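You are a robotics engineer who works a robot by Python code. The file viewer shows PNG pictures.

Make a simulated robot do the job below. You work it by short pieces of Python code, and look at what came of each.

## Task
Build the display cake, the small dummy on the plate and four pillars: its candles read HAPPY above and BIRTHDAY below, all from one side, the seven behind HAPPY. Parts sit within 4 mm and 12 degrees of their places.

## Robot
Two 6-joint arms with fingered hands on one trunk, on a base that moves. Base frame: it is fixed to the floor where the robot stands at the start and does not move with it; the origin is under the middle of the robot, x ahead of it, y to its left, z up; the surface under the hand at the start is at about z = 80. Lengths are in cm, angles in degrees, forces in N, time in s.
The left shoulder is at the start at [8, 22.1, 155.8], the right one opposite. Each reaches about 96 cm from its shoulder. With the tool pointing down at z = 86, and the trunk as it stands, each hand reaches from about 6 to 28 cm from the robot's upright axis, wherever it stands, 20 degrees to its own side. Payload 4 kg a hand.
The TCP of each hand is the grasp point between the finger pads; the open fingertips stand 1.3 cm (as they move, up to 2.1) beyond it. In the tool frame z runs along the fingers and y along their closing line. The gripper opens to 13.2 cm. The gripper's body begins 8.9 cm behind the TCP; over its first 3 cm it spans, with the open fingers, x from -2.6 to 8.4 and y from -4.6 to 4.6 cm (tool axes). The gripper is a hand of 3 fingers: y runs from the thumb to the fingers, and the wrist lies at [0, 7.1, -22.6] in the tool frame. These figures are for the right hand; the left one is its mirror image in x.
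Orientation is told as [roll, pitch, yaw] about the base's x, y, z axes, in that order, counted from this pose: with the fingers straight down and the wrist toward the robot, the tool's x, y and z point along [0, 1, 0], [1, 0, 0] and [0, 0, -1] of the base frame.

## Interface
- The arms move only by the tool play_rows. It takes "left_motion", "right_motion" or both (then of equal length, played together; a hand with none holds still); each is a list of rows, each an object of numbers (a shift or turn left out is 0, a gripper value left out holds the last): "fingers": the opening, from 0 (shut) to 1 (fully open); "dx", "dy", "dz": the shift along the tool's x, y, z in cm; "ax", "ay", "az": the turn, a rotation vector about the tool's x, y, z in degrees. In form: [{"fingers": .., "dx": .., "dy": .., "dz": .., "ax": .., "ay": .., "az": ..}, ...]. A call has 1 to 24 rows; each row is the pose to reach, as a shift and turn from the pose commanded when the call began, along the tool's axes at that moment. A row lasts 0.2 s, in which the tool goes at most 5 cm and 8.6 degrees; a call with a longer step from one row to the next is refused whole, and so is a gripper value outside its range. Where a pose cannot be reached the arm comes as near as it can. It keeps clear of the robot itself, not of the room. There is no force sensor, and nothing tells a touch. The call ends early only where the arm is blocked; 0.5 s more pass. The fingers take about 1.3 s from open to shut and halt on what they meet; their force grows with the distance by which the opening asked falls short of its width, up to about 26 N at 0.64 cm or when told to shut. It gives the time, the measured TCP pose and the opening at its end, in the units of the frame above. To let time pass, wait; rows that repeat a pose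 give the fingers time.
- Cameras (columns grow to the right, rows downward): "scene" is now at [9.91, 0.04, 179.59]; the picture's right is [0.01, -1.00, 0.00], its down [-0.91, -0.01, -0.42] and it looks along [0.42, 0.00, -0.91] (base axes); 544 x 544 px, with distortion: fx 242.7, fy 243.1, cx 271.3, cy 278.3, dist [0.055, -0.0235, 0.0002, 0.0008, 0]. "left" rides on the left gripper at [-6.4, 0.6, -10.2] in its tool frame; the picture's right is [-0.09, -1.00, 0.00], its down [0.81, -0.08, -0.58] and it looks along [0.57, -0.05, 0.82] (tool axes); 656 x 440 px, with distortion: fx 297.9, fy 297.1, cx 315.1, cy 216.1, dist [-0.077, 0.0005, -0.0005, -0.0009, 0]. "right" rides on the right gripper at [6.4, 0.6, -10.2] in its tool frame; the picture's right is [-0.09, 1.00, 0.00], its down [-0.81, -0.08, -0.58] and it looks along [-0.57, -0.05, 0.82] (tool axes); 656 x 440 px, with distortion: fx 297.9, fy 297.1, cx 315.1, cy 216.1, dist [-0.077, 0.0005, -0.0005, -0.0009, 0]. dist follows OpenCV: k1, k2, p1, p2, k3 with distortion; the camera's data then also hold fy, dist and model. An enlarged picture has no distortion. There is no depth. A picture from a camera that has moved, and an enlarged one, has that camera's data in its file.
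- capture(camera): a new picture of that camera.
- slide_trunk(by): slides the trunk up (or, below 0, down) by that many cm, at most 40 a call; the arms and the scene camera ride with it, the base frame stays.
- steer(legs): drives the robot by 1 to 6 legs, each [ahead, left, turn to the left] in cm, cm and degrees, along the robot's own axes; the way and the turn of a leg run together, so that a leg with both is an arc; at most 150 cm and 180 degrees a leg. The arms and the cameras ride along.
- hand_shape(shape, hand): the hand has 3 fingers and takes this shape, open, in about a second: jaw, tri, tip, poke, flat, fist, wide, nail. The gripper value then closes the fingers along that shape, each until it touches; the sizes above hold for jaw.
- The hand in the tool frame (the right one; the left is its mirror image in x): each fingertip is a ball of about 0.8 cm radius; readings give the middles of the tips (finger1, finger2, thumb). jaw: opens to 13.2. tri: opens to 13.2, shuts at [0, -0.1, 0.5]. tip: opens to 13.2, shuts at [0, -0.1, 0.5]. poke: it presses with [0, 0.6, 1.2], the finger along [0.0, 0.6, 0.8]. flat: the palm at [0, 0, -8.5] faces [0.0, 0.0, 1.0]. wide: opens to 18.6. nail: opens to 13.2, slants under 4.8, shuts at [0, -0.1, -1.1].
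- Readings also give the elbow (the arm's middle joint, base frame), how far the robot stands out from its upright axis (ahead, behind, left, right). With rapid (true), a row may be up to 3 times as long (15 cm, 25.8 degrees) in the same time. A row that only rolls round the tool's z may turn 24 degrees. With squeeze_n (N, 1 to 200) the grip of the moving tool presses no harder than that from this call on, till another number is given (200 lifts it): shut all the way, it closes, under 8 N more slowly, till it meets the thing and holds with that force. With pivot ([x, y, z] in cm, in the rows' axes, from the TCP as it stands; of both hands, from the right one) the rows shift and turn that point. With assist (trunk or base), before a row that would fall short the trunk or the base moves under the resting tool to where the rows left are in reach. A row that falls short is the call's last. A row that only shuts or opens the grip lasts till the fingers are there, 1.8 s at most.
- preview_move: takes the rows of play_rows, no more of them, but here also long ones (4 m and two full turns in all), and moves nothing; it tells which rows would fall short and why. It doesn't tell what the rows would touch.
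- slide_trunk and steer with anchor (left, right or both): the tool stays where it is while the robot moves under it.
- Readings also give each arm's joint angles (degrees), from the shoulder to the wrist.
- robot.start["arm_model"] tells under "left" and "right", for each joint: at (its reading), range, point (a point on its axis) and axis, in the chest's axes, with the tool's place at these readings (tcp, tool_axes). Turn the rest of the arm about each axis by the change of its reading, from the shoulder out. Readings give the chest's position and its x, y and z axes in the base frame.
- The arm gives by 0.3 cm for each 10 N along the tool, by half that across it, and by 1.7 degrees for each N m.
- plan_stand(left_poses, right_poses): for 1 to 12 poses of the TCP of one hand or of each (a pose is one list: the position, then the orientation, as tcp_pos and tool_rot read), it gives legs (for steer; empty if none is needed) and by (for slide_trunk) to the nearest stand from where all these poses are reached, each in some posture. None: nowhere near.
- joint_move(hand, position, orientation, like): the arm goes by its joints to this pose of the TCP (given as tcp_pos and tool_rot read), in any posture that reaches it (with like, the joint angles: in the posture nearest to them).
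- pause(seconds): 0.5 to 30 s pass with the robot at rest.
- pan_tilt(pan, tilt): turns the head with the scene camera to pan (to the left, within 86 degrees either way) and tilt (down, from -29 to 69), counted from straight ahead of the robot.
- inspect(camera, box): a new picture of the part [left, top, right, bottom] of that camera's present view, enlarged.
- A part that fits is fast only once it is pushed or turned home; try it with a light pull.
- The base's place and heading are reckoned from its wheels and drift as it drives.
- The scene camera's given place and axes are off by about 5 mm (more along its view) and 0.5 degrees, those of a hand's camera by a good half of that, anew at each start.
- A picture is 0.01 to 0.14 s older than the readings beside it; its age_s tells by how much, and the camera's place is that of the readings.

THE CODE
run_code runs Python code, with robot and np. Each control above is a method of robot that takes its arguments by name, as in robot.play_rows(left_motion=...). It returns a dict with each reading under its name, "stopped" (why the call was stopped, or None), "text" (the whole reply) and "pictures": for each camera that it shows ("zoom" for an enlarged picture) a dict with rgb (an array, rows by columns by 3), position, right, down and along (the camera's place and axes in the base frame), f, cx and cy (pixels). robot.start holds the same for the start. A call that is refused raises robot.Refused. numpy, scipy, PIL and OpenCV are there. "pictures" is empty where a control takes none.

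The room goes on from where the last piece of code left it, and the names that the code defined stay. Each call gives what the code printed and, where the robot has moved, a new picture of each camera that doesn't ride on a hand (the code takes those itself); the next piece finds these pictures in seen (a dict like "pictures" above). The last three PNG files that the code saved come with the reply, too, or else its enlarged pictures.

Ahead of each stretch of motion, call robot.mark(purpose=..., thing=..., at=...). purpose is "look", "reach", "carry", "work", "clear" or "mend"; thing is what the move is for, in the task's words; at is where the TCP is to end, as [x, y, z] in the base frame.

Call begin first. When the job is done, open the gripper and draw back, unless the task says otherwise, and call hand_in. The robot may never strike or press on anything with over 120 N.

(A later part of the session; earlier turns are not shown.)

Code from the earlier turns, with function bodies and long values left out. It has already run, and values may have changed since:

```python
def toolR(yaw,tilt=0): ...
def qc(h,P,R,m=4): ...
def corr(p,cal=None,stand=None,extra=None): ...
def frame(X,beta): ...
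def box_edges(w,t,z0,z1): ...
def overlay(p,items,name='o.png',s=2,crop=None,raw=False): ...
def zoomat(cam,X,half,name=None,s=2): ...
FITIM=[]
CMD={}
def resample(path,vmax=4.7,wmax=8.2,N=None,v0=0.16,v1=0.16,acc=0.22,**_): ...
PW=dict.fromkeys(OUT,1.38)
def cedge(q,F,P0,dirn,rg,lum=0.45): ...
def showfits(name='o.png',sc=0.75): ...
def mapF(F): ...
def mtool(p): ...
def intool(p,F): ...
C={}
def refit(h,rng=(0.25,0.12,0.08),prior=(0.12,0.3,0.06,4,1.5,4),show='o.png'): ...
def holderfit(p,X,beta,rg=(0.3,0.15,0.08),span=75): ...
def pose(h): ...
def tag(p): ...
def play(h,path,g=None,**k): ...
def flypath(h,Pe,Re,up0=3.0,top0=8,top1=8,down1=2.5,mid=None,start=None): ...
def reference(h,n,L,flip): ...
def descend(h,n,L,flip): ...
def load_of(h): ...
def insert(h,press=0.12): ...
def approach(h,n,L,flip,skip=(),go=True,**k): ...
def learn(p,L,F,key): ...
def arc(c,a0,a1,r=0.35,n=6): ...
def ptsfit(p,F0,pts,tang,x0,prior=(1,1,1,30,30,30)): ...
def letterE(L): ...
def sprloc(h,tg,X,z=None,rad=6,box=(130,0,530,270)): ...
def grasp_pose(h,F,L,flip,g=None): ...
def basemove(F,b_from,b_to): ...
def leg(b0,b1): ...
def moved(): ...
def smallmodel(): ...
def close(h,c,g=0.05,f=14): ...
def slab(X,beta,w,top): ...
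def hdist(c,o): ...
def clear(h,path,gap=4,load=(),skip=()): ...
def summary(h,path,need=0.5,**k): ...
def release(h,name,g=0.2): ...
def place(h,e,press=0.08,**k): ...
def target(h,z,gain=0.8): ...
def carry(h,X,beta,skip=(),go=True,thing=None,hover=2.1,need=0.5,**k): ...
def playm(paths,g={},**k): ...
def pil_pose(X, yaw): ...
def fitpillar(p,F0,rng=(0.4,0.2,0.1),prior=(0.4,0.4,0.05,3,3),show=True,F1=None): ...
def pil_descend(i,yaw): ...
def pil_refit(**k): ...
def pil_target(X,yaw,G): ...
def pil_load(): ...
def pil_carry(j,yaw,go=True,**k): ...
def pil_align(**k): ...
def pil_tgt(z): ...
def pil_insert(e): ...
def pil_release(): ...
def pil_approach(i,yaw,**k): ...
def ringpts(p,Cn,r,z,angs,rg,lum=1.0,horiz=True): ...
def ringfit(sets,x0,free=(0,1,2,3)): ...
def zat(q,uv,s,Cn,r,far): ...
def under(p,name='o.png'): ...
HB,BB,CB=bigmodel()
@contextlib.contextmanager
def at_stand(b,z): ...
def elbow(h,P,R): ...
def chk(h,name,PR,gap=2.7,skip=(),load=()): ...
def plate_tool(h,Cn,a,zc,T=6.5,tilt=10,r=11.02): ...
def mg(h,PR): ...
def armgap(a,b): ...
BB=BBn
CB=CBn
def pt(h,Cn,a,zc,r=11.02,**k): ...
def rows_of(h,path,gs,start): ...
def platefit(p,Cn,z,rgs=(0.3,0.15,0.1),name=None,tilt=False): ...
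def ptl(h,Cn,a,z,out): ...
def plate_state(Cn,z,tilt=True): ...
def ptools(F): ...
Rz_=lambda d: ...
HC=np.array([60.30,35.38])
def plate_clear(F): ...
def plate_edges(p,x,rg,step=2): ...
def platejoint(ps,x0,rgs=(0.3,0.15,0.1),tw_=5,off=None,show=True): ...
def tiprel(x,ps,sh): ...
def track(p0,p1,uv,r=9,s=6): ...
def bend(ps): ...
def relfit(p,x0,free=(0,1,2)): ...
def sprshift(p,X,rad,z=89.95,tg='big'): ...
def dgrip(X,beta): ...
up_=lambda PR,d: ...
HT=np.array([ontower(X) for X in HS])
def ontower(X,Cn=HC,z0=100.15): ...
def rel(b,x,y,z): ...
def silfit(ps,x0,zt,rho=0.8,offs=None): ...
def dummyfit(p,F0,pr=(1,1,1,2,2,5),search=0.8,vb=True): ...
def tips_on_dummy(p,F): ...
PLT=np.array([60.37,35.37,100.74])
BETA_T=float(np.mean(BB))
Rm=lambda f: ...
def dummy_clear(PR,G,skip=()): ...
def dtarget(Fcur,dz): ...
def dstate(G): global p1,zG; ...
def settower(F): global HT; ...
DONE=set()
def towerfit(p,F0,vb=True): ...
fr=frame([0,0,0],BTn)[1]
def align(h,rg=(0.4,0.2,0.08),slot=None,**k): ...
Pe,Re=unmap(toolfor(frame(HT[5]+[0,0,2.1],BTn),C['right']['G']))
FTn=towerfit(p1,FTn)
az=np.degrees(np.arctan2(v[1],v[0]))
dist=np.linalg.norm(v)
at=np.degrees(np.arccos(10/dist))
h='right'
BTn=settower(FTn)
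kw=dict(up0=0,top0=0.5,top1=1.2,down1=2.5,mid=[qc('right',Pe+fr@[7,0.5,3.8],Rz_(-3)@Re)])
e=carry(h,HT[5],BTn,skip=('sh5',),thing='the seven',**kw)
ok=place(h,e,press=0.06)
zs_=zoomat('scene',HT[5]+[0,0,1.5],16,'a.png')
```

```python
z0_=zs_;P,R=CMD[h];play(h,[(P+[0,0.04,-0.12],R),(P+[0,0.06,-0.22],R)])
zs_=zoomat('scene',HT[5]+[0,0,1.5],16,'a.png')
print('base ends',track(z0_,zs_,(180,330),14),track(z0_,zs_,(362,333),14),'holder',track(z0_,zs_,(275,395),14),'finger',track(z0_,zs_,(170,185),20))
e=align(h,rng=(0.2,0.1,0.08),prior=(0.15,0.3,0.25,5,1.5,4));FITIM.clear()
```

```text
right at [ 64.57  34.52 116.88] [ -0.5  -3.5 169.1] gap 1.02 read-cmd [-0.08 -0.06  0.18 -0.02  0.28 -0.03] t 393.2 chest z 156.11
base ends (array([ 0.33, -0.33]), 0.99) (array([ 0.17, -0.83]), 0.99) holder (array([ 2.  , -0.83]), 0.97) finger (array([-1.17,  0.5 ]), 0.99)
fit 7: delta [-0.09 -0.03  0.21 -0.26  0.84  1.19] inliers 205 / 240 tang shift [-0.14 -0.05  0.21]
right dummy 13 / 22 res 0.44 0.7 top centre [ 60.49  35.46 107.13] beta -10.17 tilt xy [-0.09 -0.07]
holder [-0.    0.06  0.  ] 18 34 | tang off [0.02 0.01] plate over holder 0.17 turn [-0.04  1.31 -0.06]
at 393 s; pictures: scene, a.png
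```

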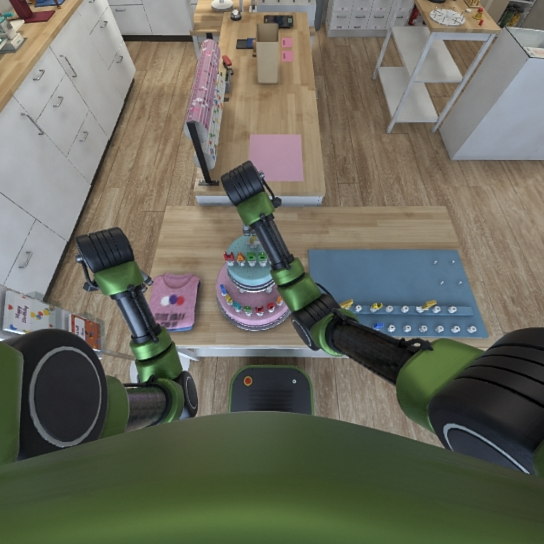

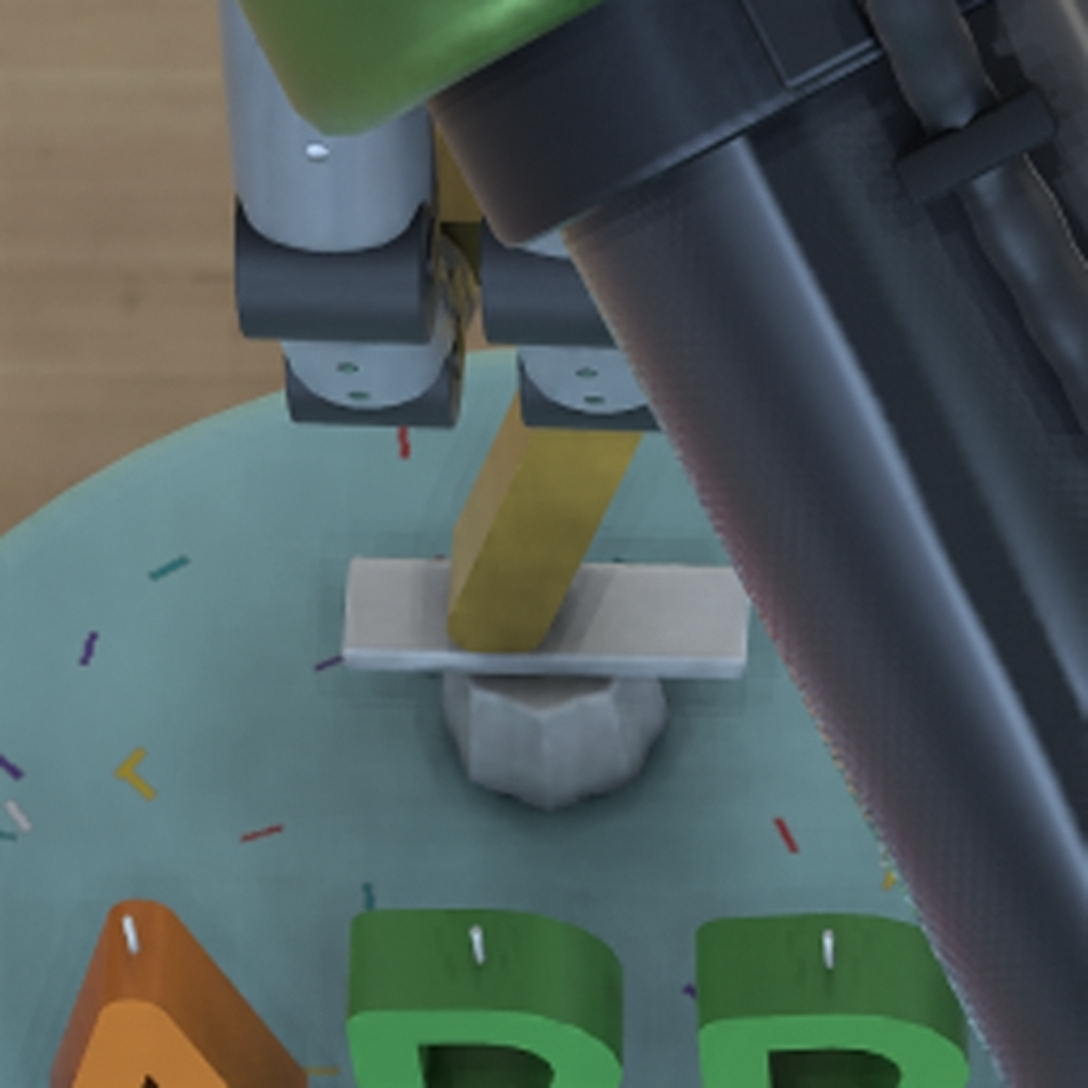

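```python
DONE.add('sh5');BTn=settower(FTn)
PRe=(np.array([48,0,120.]),toolR(135));pr=flypath(h,*PRe,up0=3.5,top0=4,top1=2,down1=0);b=resample(pr,v0=0.1)
summary(h,b,gap=2.7,skip=('sh5',));print([c_[1][0] for c_ in clear(h,b,gap=2.7)])
robot.mark(purpose='clear',thing='the seven',at=PRe[0].tolist())
P,R=CMD[h];playm({h:[(P+[0,0,0.15],R)]*2},{h:0.22})
b=resample(flypath(h,*PRe,up0=3.5,top0=4,top1=2,down1=0),v0=0.1);play(h,b,[0.22]*4+[0.5]*(len(b)-4))
p1=zoomat('scene',np.r_[HC-[2,0],102],52,'a.png');FTf=towerfit(p1,FTn)
z2=zoomat('scene',FTn[0]+[0,0,3],36,'b.png');z3=zoomat('scene',np.r_[CB-[7,-1],92],42,'c.png')
```

```text
right 13 rows; clearance [4.2, 5.6, 7.1, 7.7, 8.0, 9.1, 11.6, 14.7, 18.2, 21.3, 23.6, 25.2, 25.5] min (4.2, 'sh2', 0) joint margin 10.0
[0.6, 1.3, 2.8, 3.8, 7.2, 9.1, 11.6, 14.7, 18.2, 21.3, 23.6, 25.2, 25.5]
right at [ 64.58  34.52 116.94] [ -0.5  -3.5 169.1] gap 2.88 read-cmd [-0.06 -0.05  0.02 -0.01  0.32 -0.03] t 394.2 chest z 156.1
right at [ 47.99   0.01 120.09] [ -0.    0.  134.9] gap 6.63 read-cmd [-0.02  0.02  0.16 -0.   -0.01 -0.19] t 398.1 chest z 156.0
scene sprinkles 41 / 69 [-0.02 -0.  ] [0.   0.01]
scene dummy 17 / 24 res 0.14 0.3 top centre [ 60.56  35.39 107.35] beta -10.09 tilt xy [-0.05  0.03]
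plate (inner edge) [60.39 35.34] 86 86 (lower edge) [60.39 35.35] 36 36 dummy [ 60.58  35.39 107.35] dummy - plate [0.19 0.05]
at 398 s; pictures: scene, a.png, b.png, c.png
```

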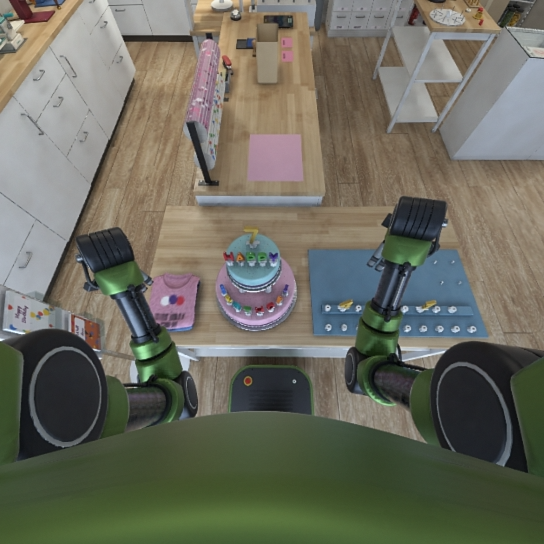

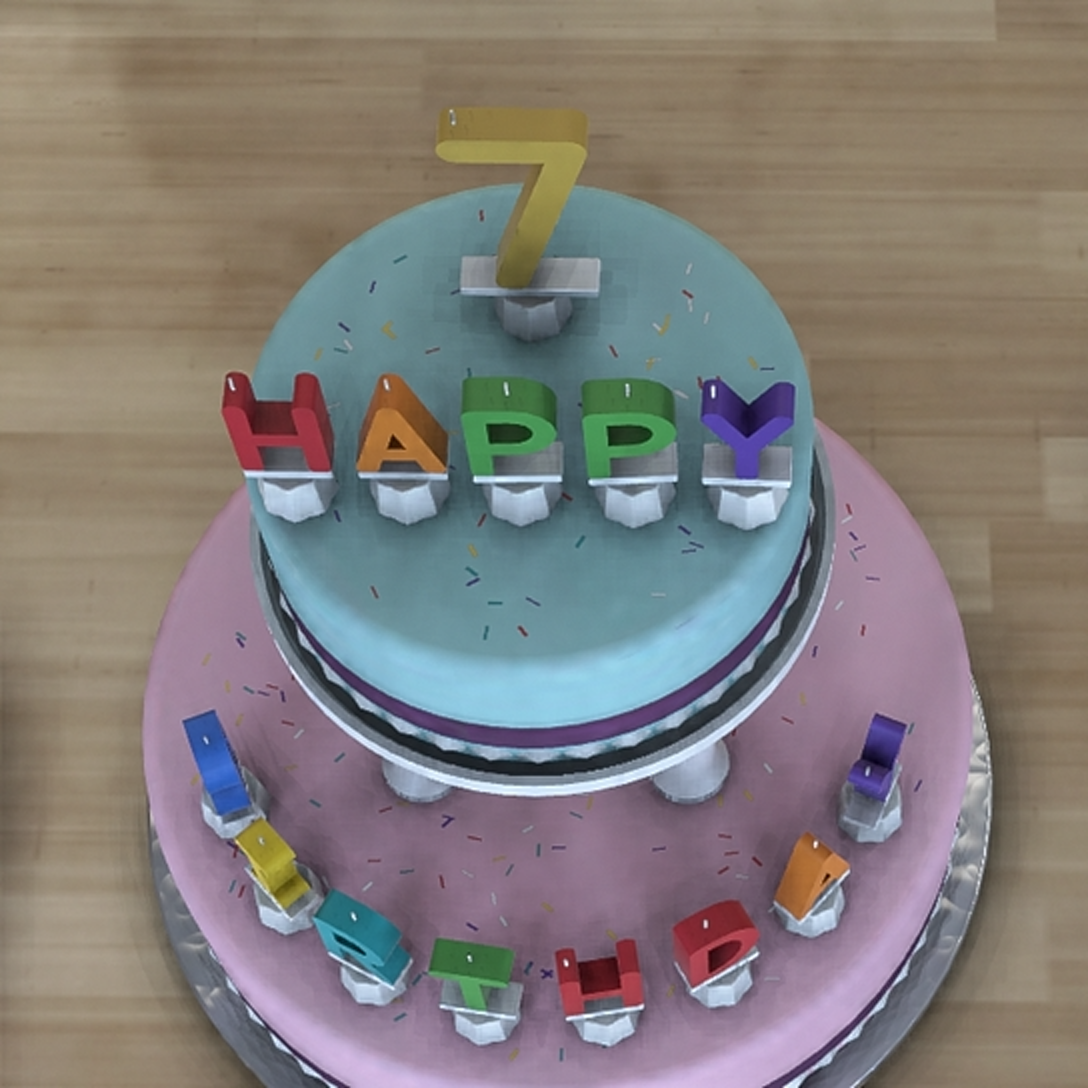

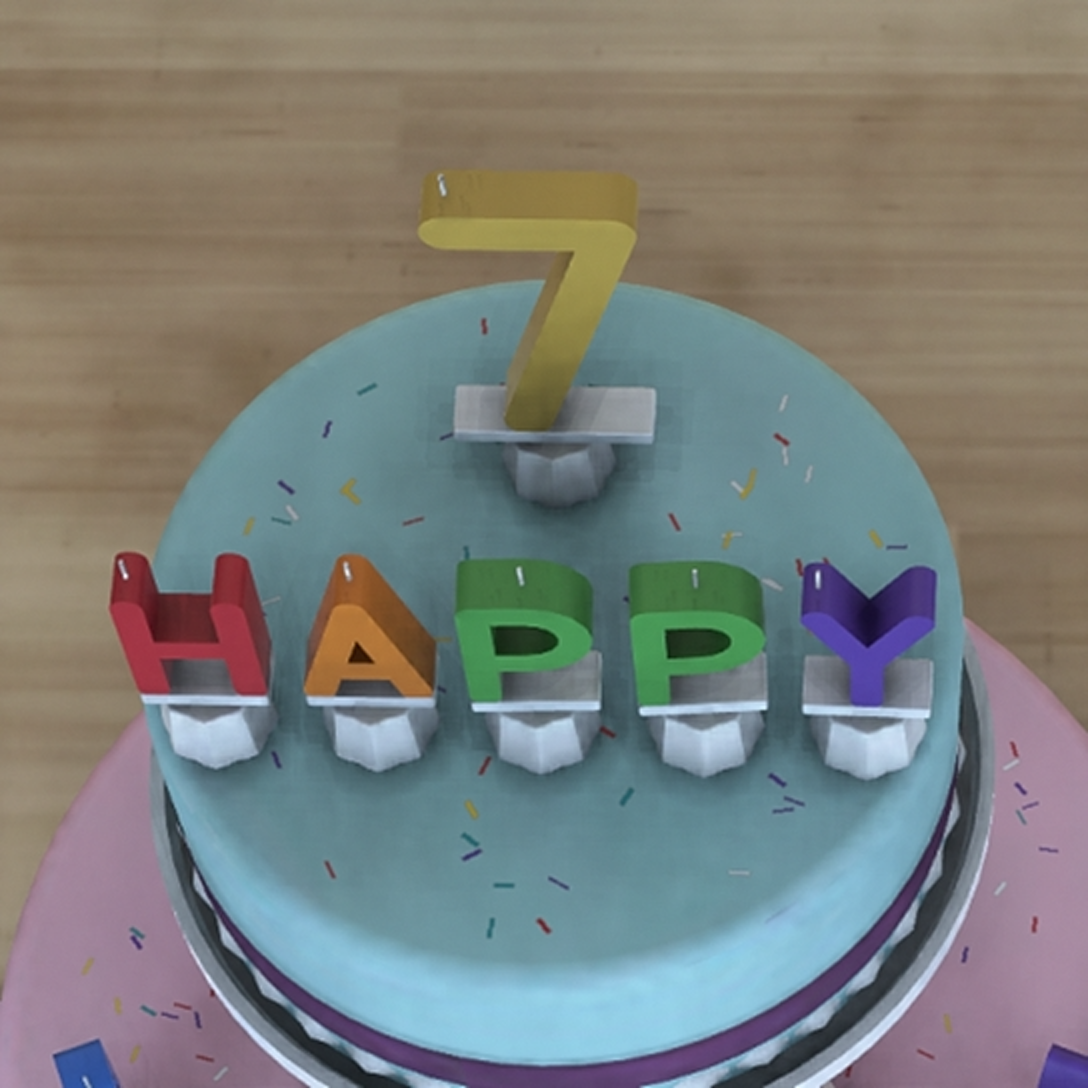

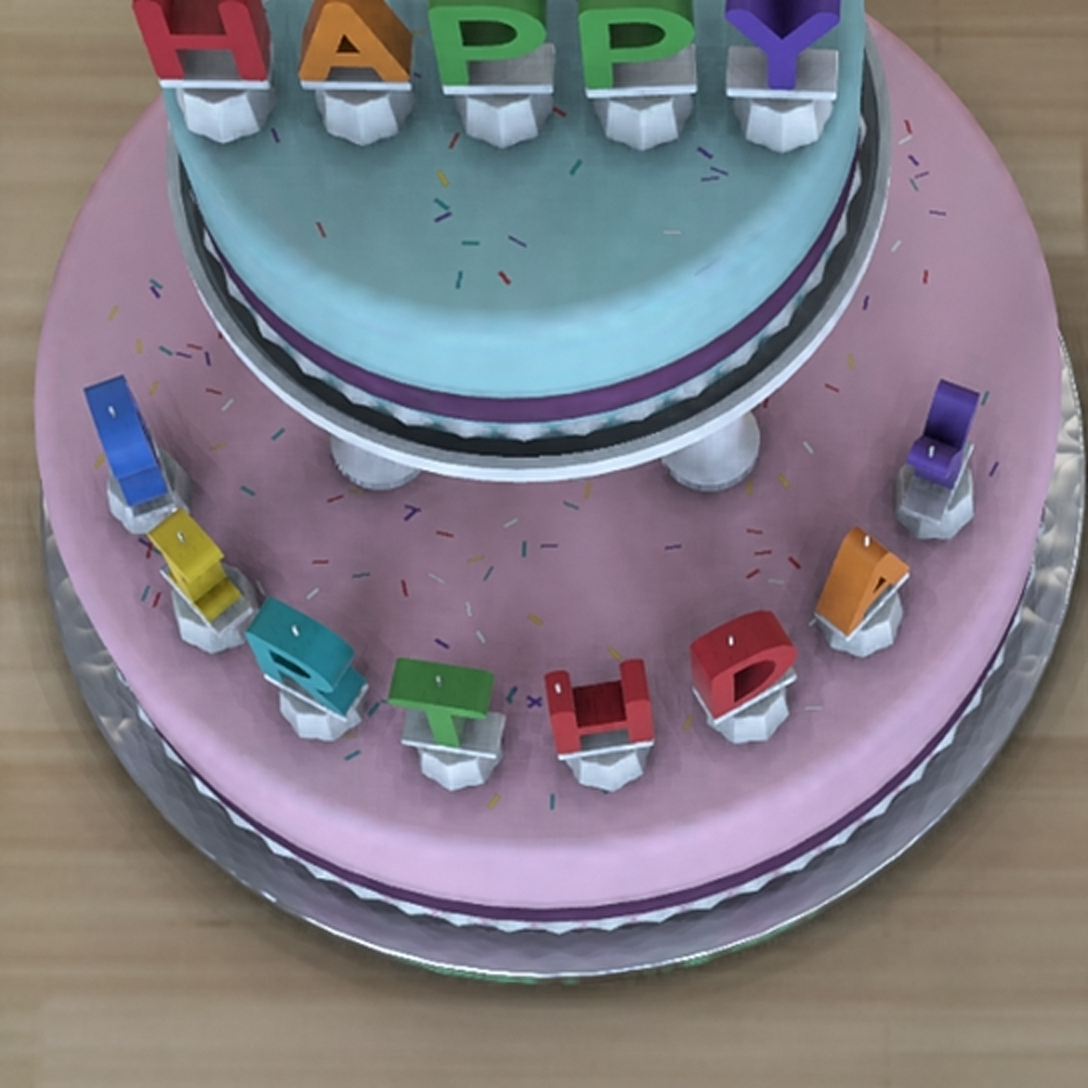

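```python
BTf=settower(FTf);d=np.array([-0.02,0,0])
it=[(frame(HT[i]+d,BTf),letterE(L)+box_edges(2*PW[L],1.25,0,0.3)[:12],(255,255,0)) for i,L in enumerate('HAPPY7')]
overlay(z2,it,'a.png',crop=(60,130,1000,820))
it=[(frame(HB[i]+d+[0,0,.08],BB[i]),letterE(L)+box_edges(2*PW[L],1.25,0,0.3)[:12],(255,255,0)) for i,L in enumerate('BIRTHDAY')]
overlay(z3,it,'b.png',crop=(40,330,1040,830))
out_=[]
for sgn in(1,-1):
    a_=az+sgn*at;u=np.r_[np.cos(np.radians(a_)),np.sin(np.radians(a_)),0];q=corr(zoomat('left',PLT+9.7*u+[0,0,1.5],36));Cw=(np.array([60.40,35.35,0]),np.eye(3))
    aw=az+sgn*np.degrees(np.arccos(9.33/dist));uw=np.r_[np.cos(np.radians(aw)),np.sin(np.radians(aw)),0]
    w=np.median([e[3] for e in[cedge(q,Cw,9.33*uw+[0,0,z],uw,0.5,1.0) for z in np.arange(103.5,106.2,0.3)] if e])
    rr=np.median([e[3] for e in[cedge(q,Cw,10.22*ur+[0,0,100.74],ur,0.3,1.0) for ur in[np.r_[np.cos(t),np.sin(t),0] for t in np.radians(a_+np.arange(-6,7,2))]] if e]);out_.append(w-rr)
print('dummy off the plate centre, fore-aft',round((out_[1]-out_[0])/2,2),'turn against BIRTHDAY',round(BTf-BETA_T,1))
pK=zoomat('scene',np.r_[38,-14,84],70,'c.png')
```

```text
dummy off the plate centre, fore-aft 0.25 turn against BIRTHDAY -0.7
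at 398 s; pictures: a.png, b.png, c.png
```

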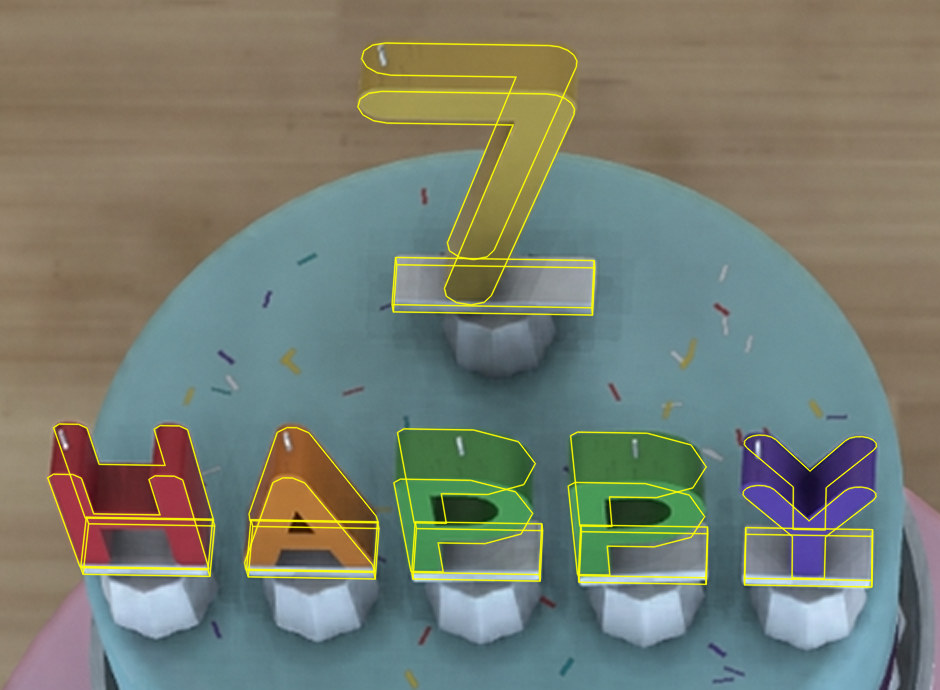

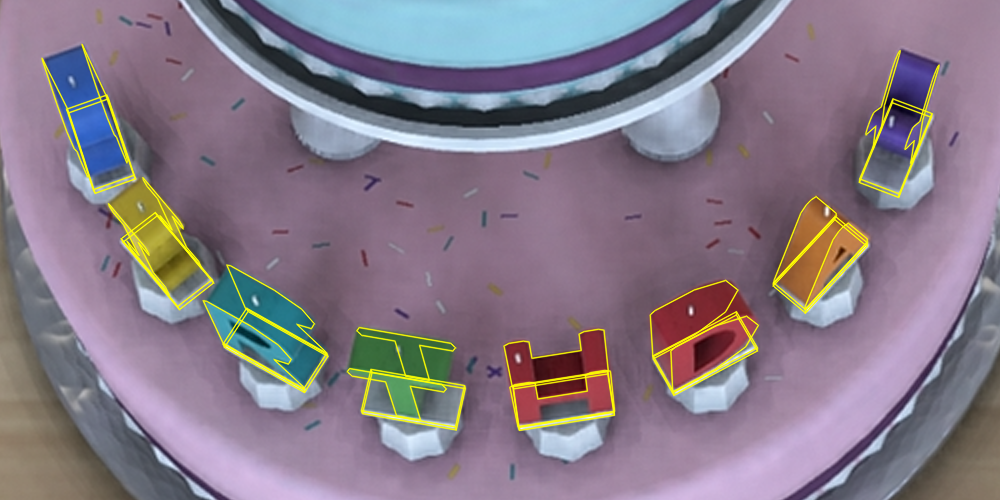

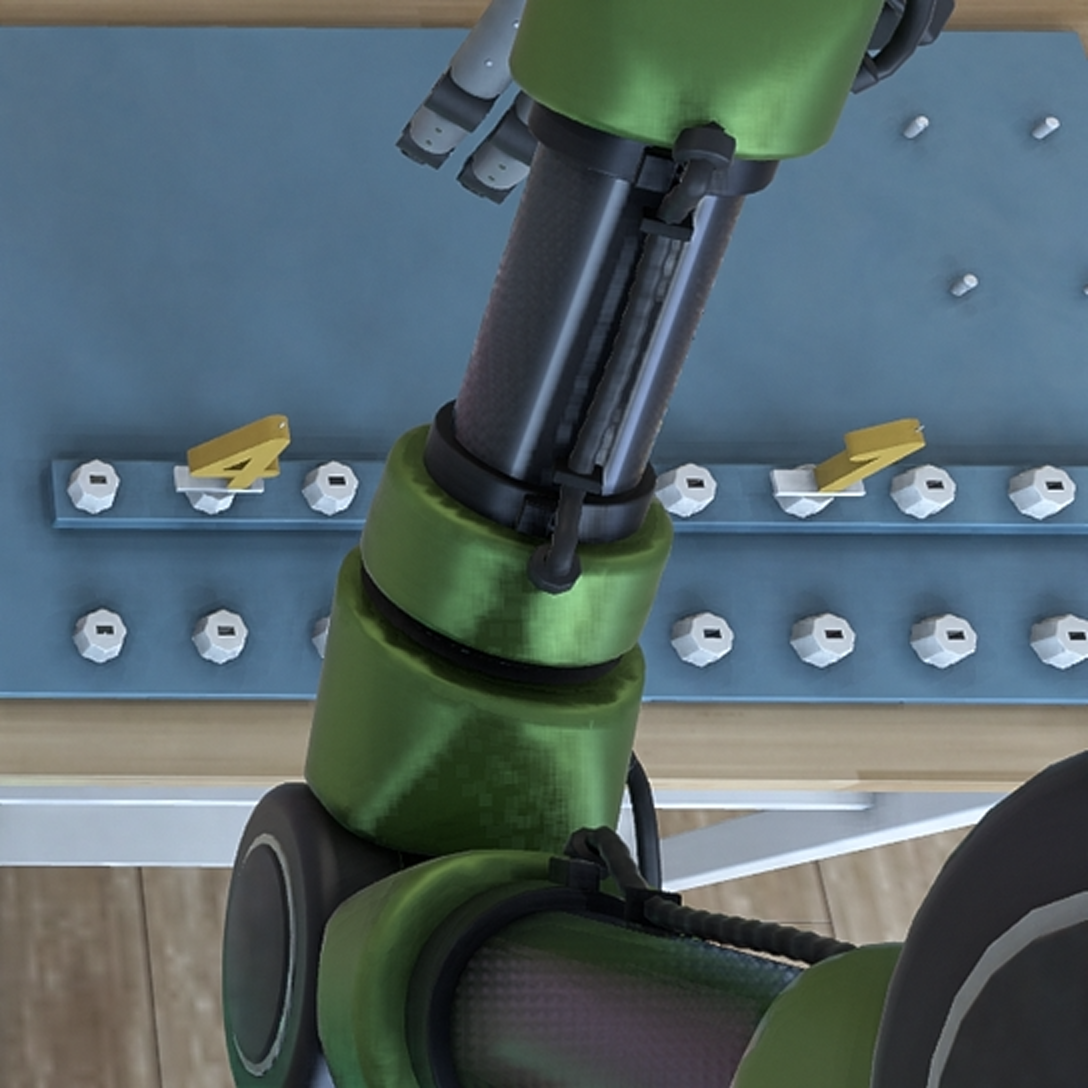

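Request:
hand_in()

```text
Handed in.
```

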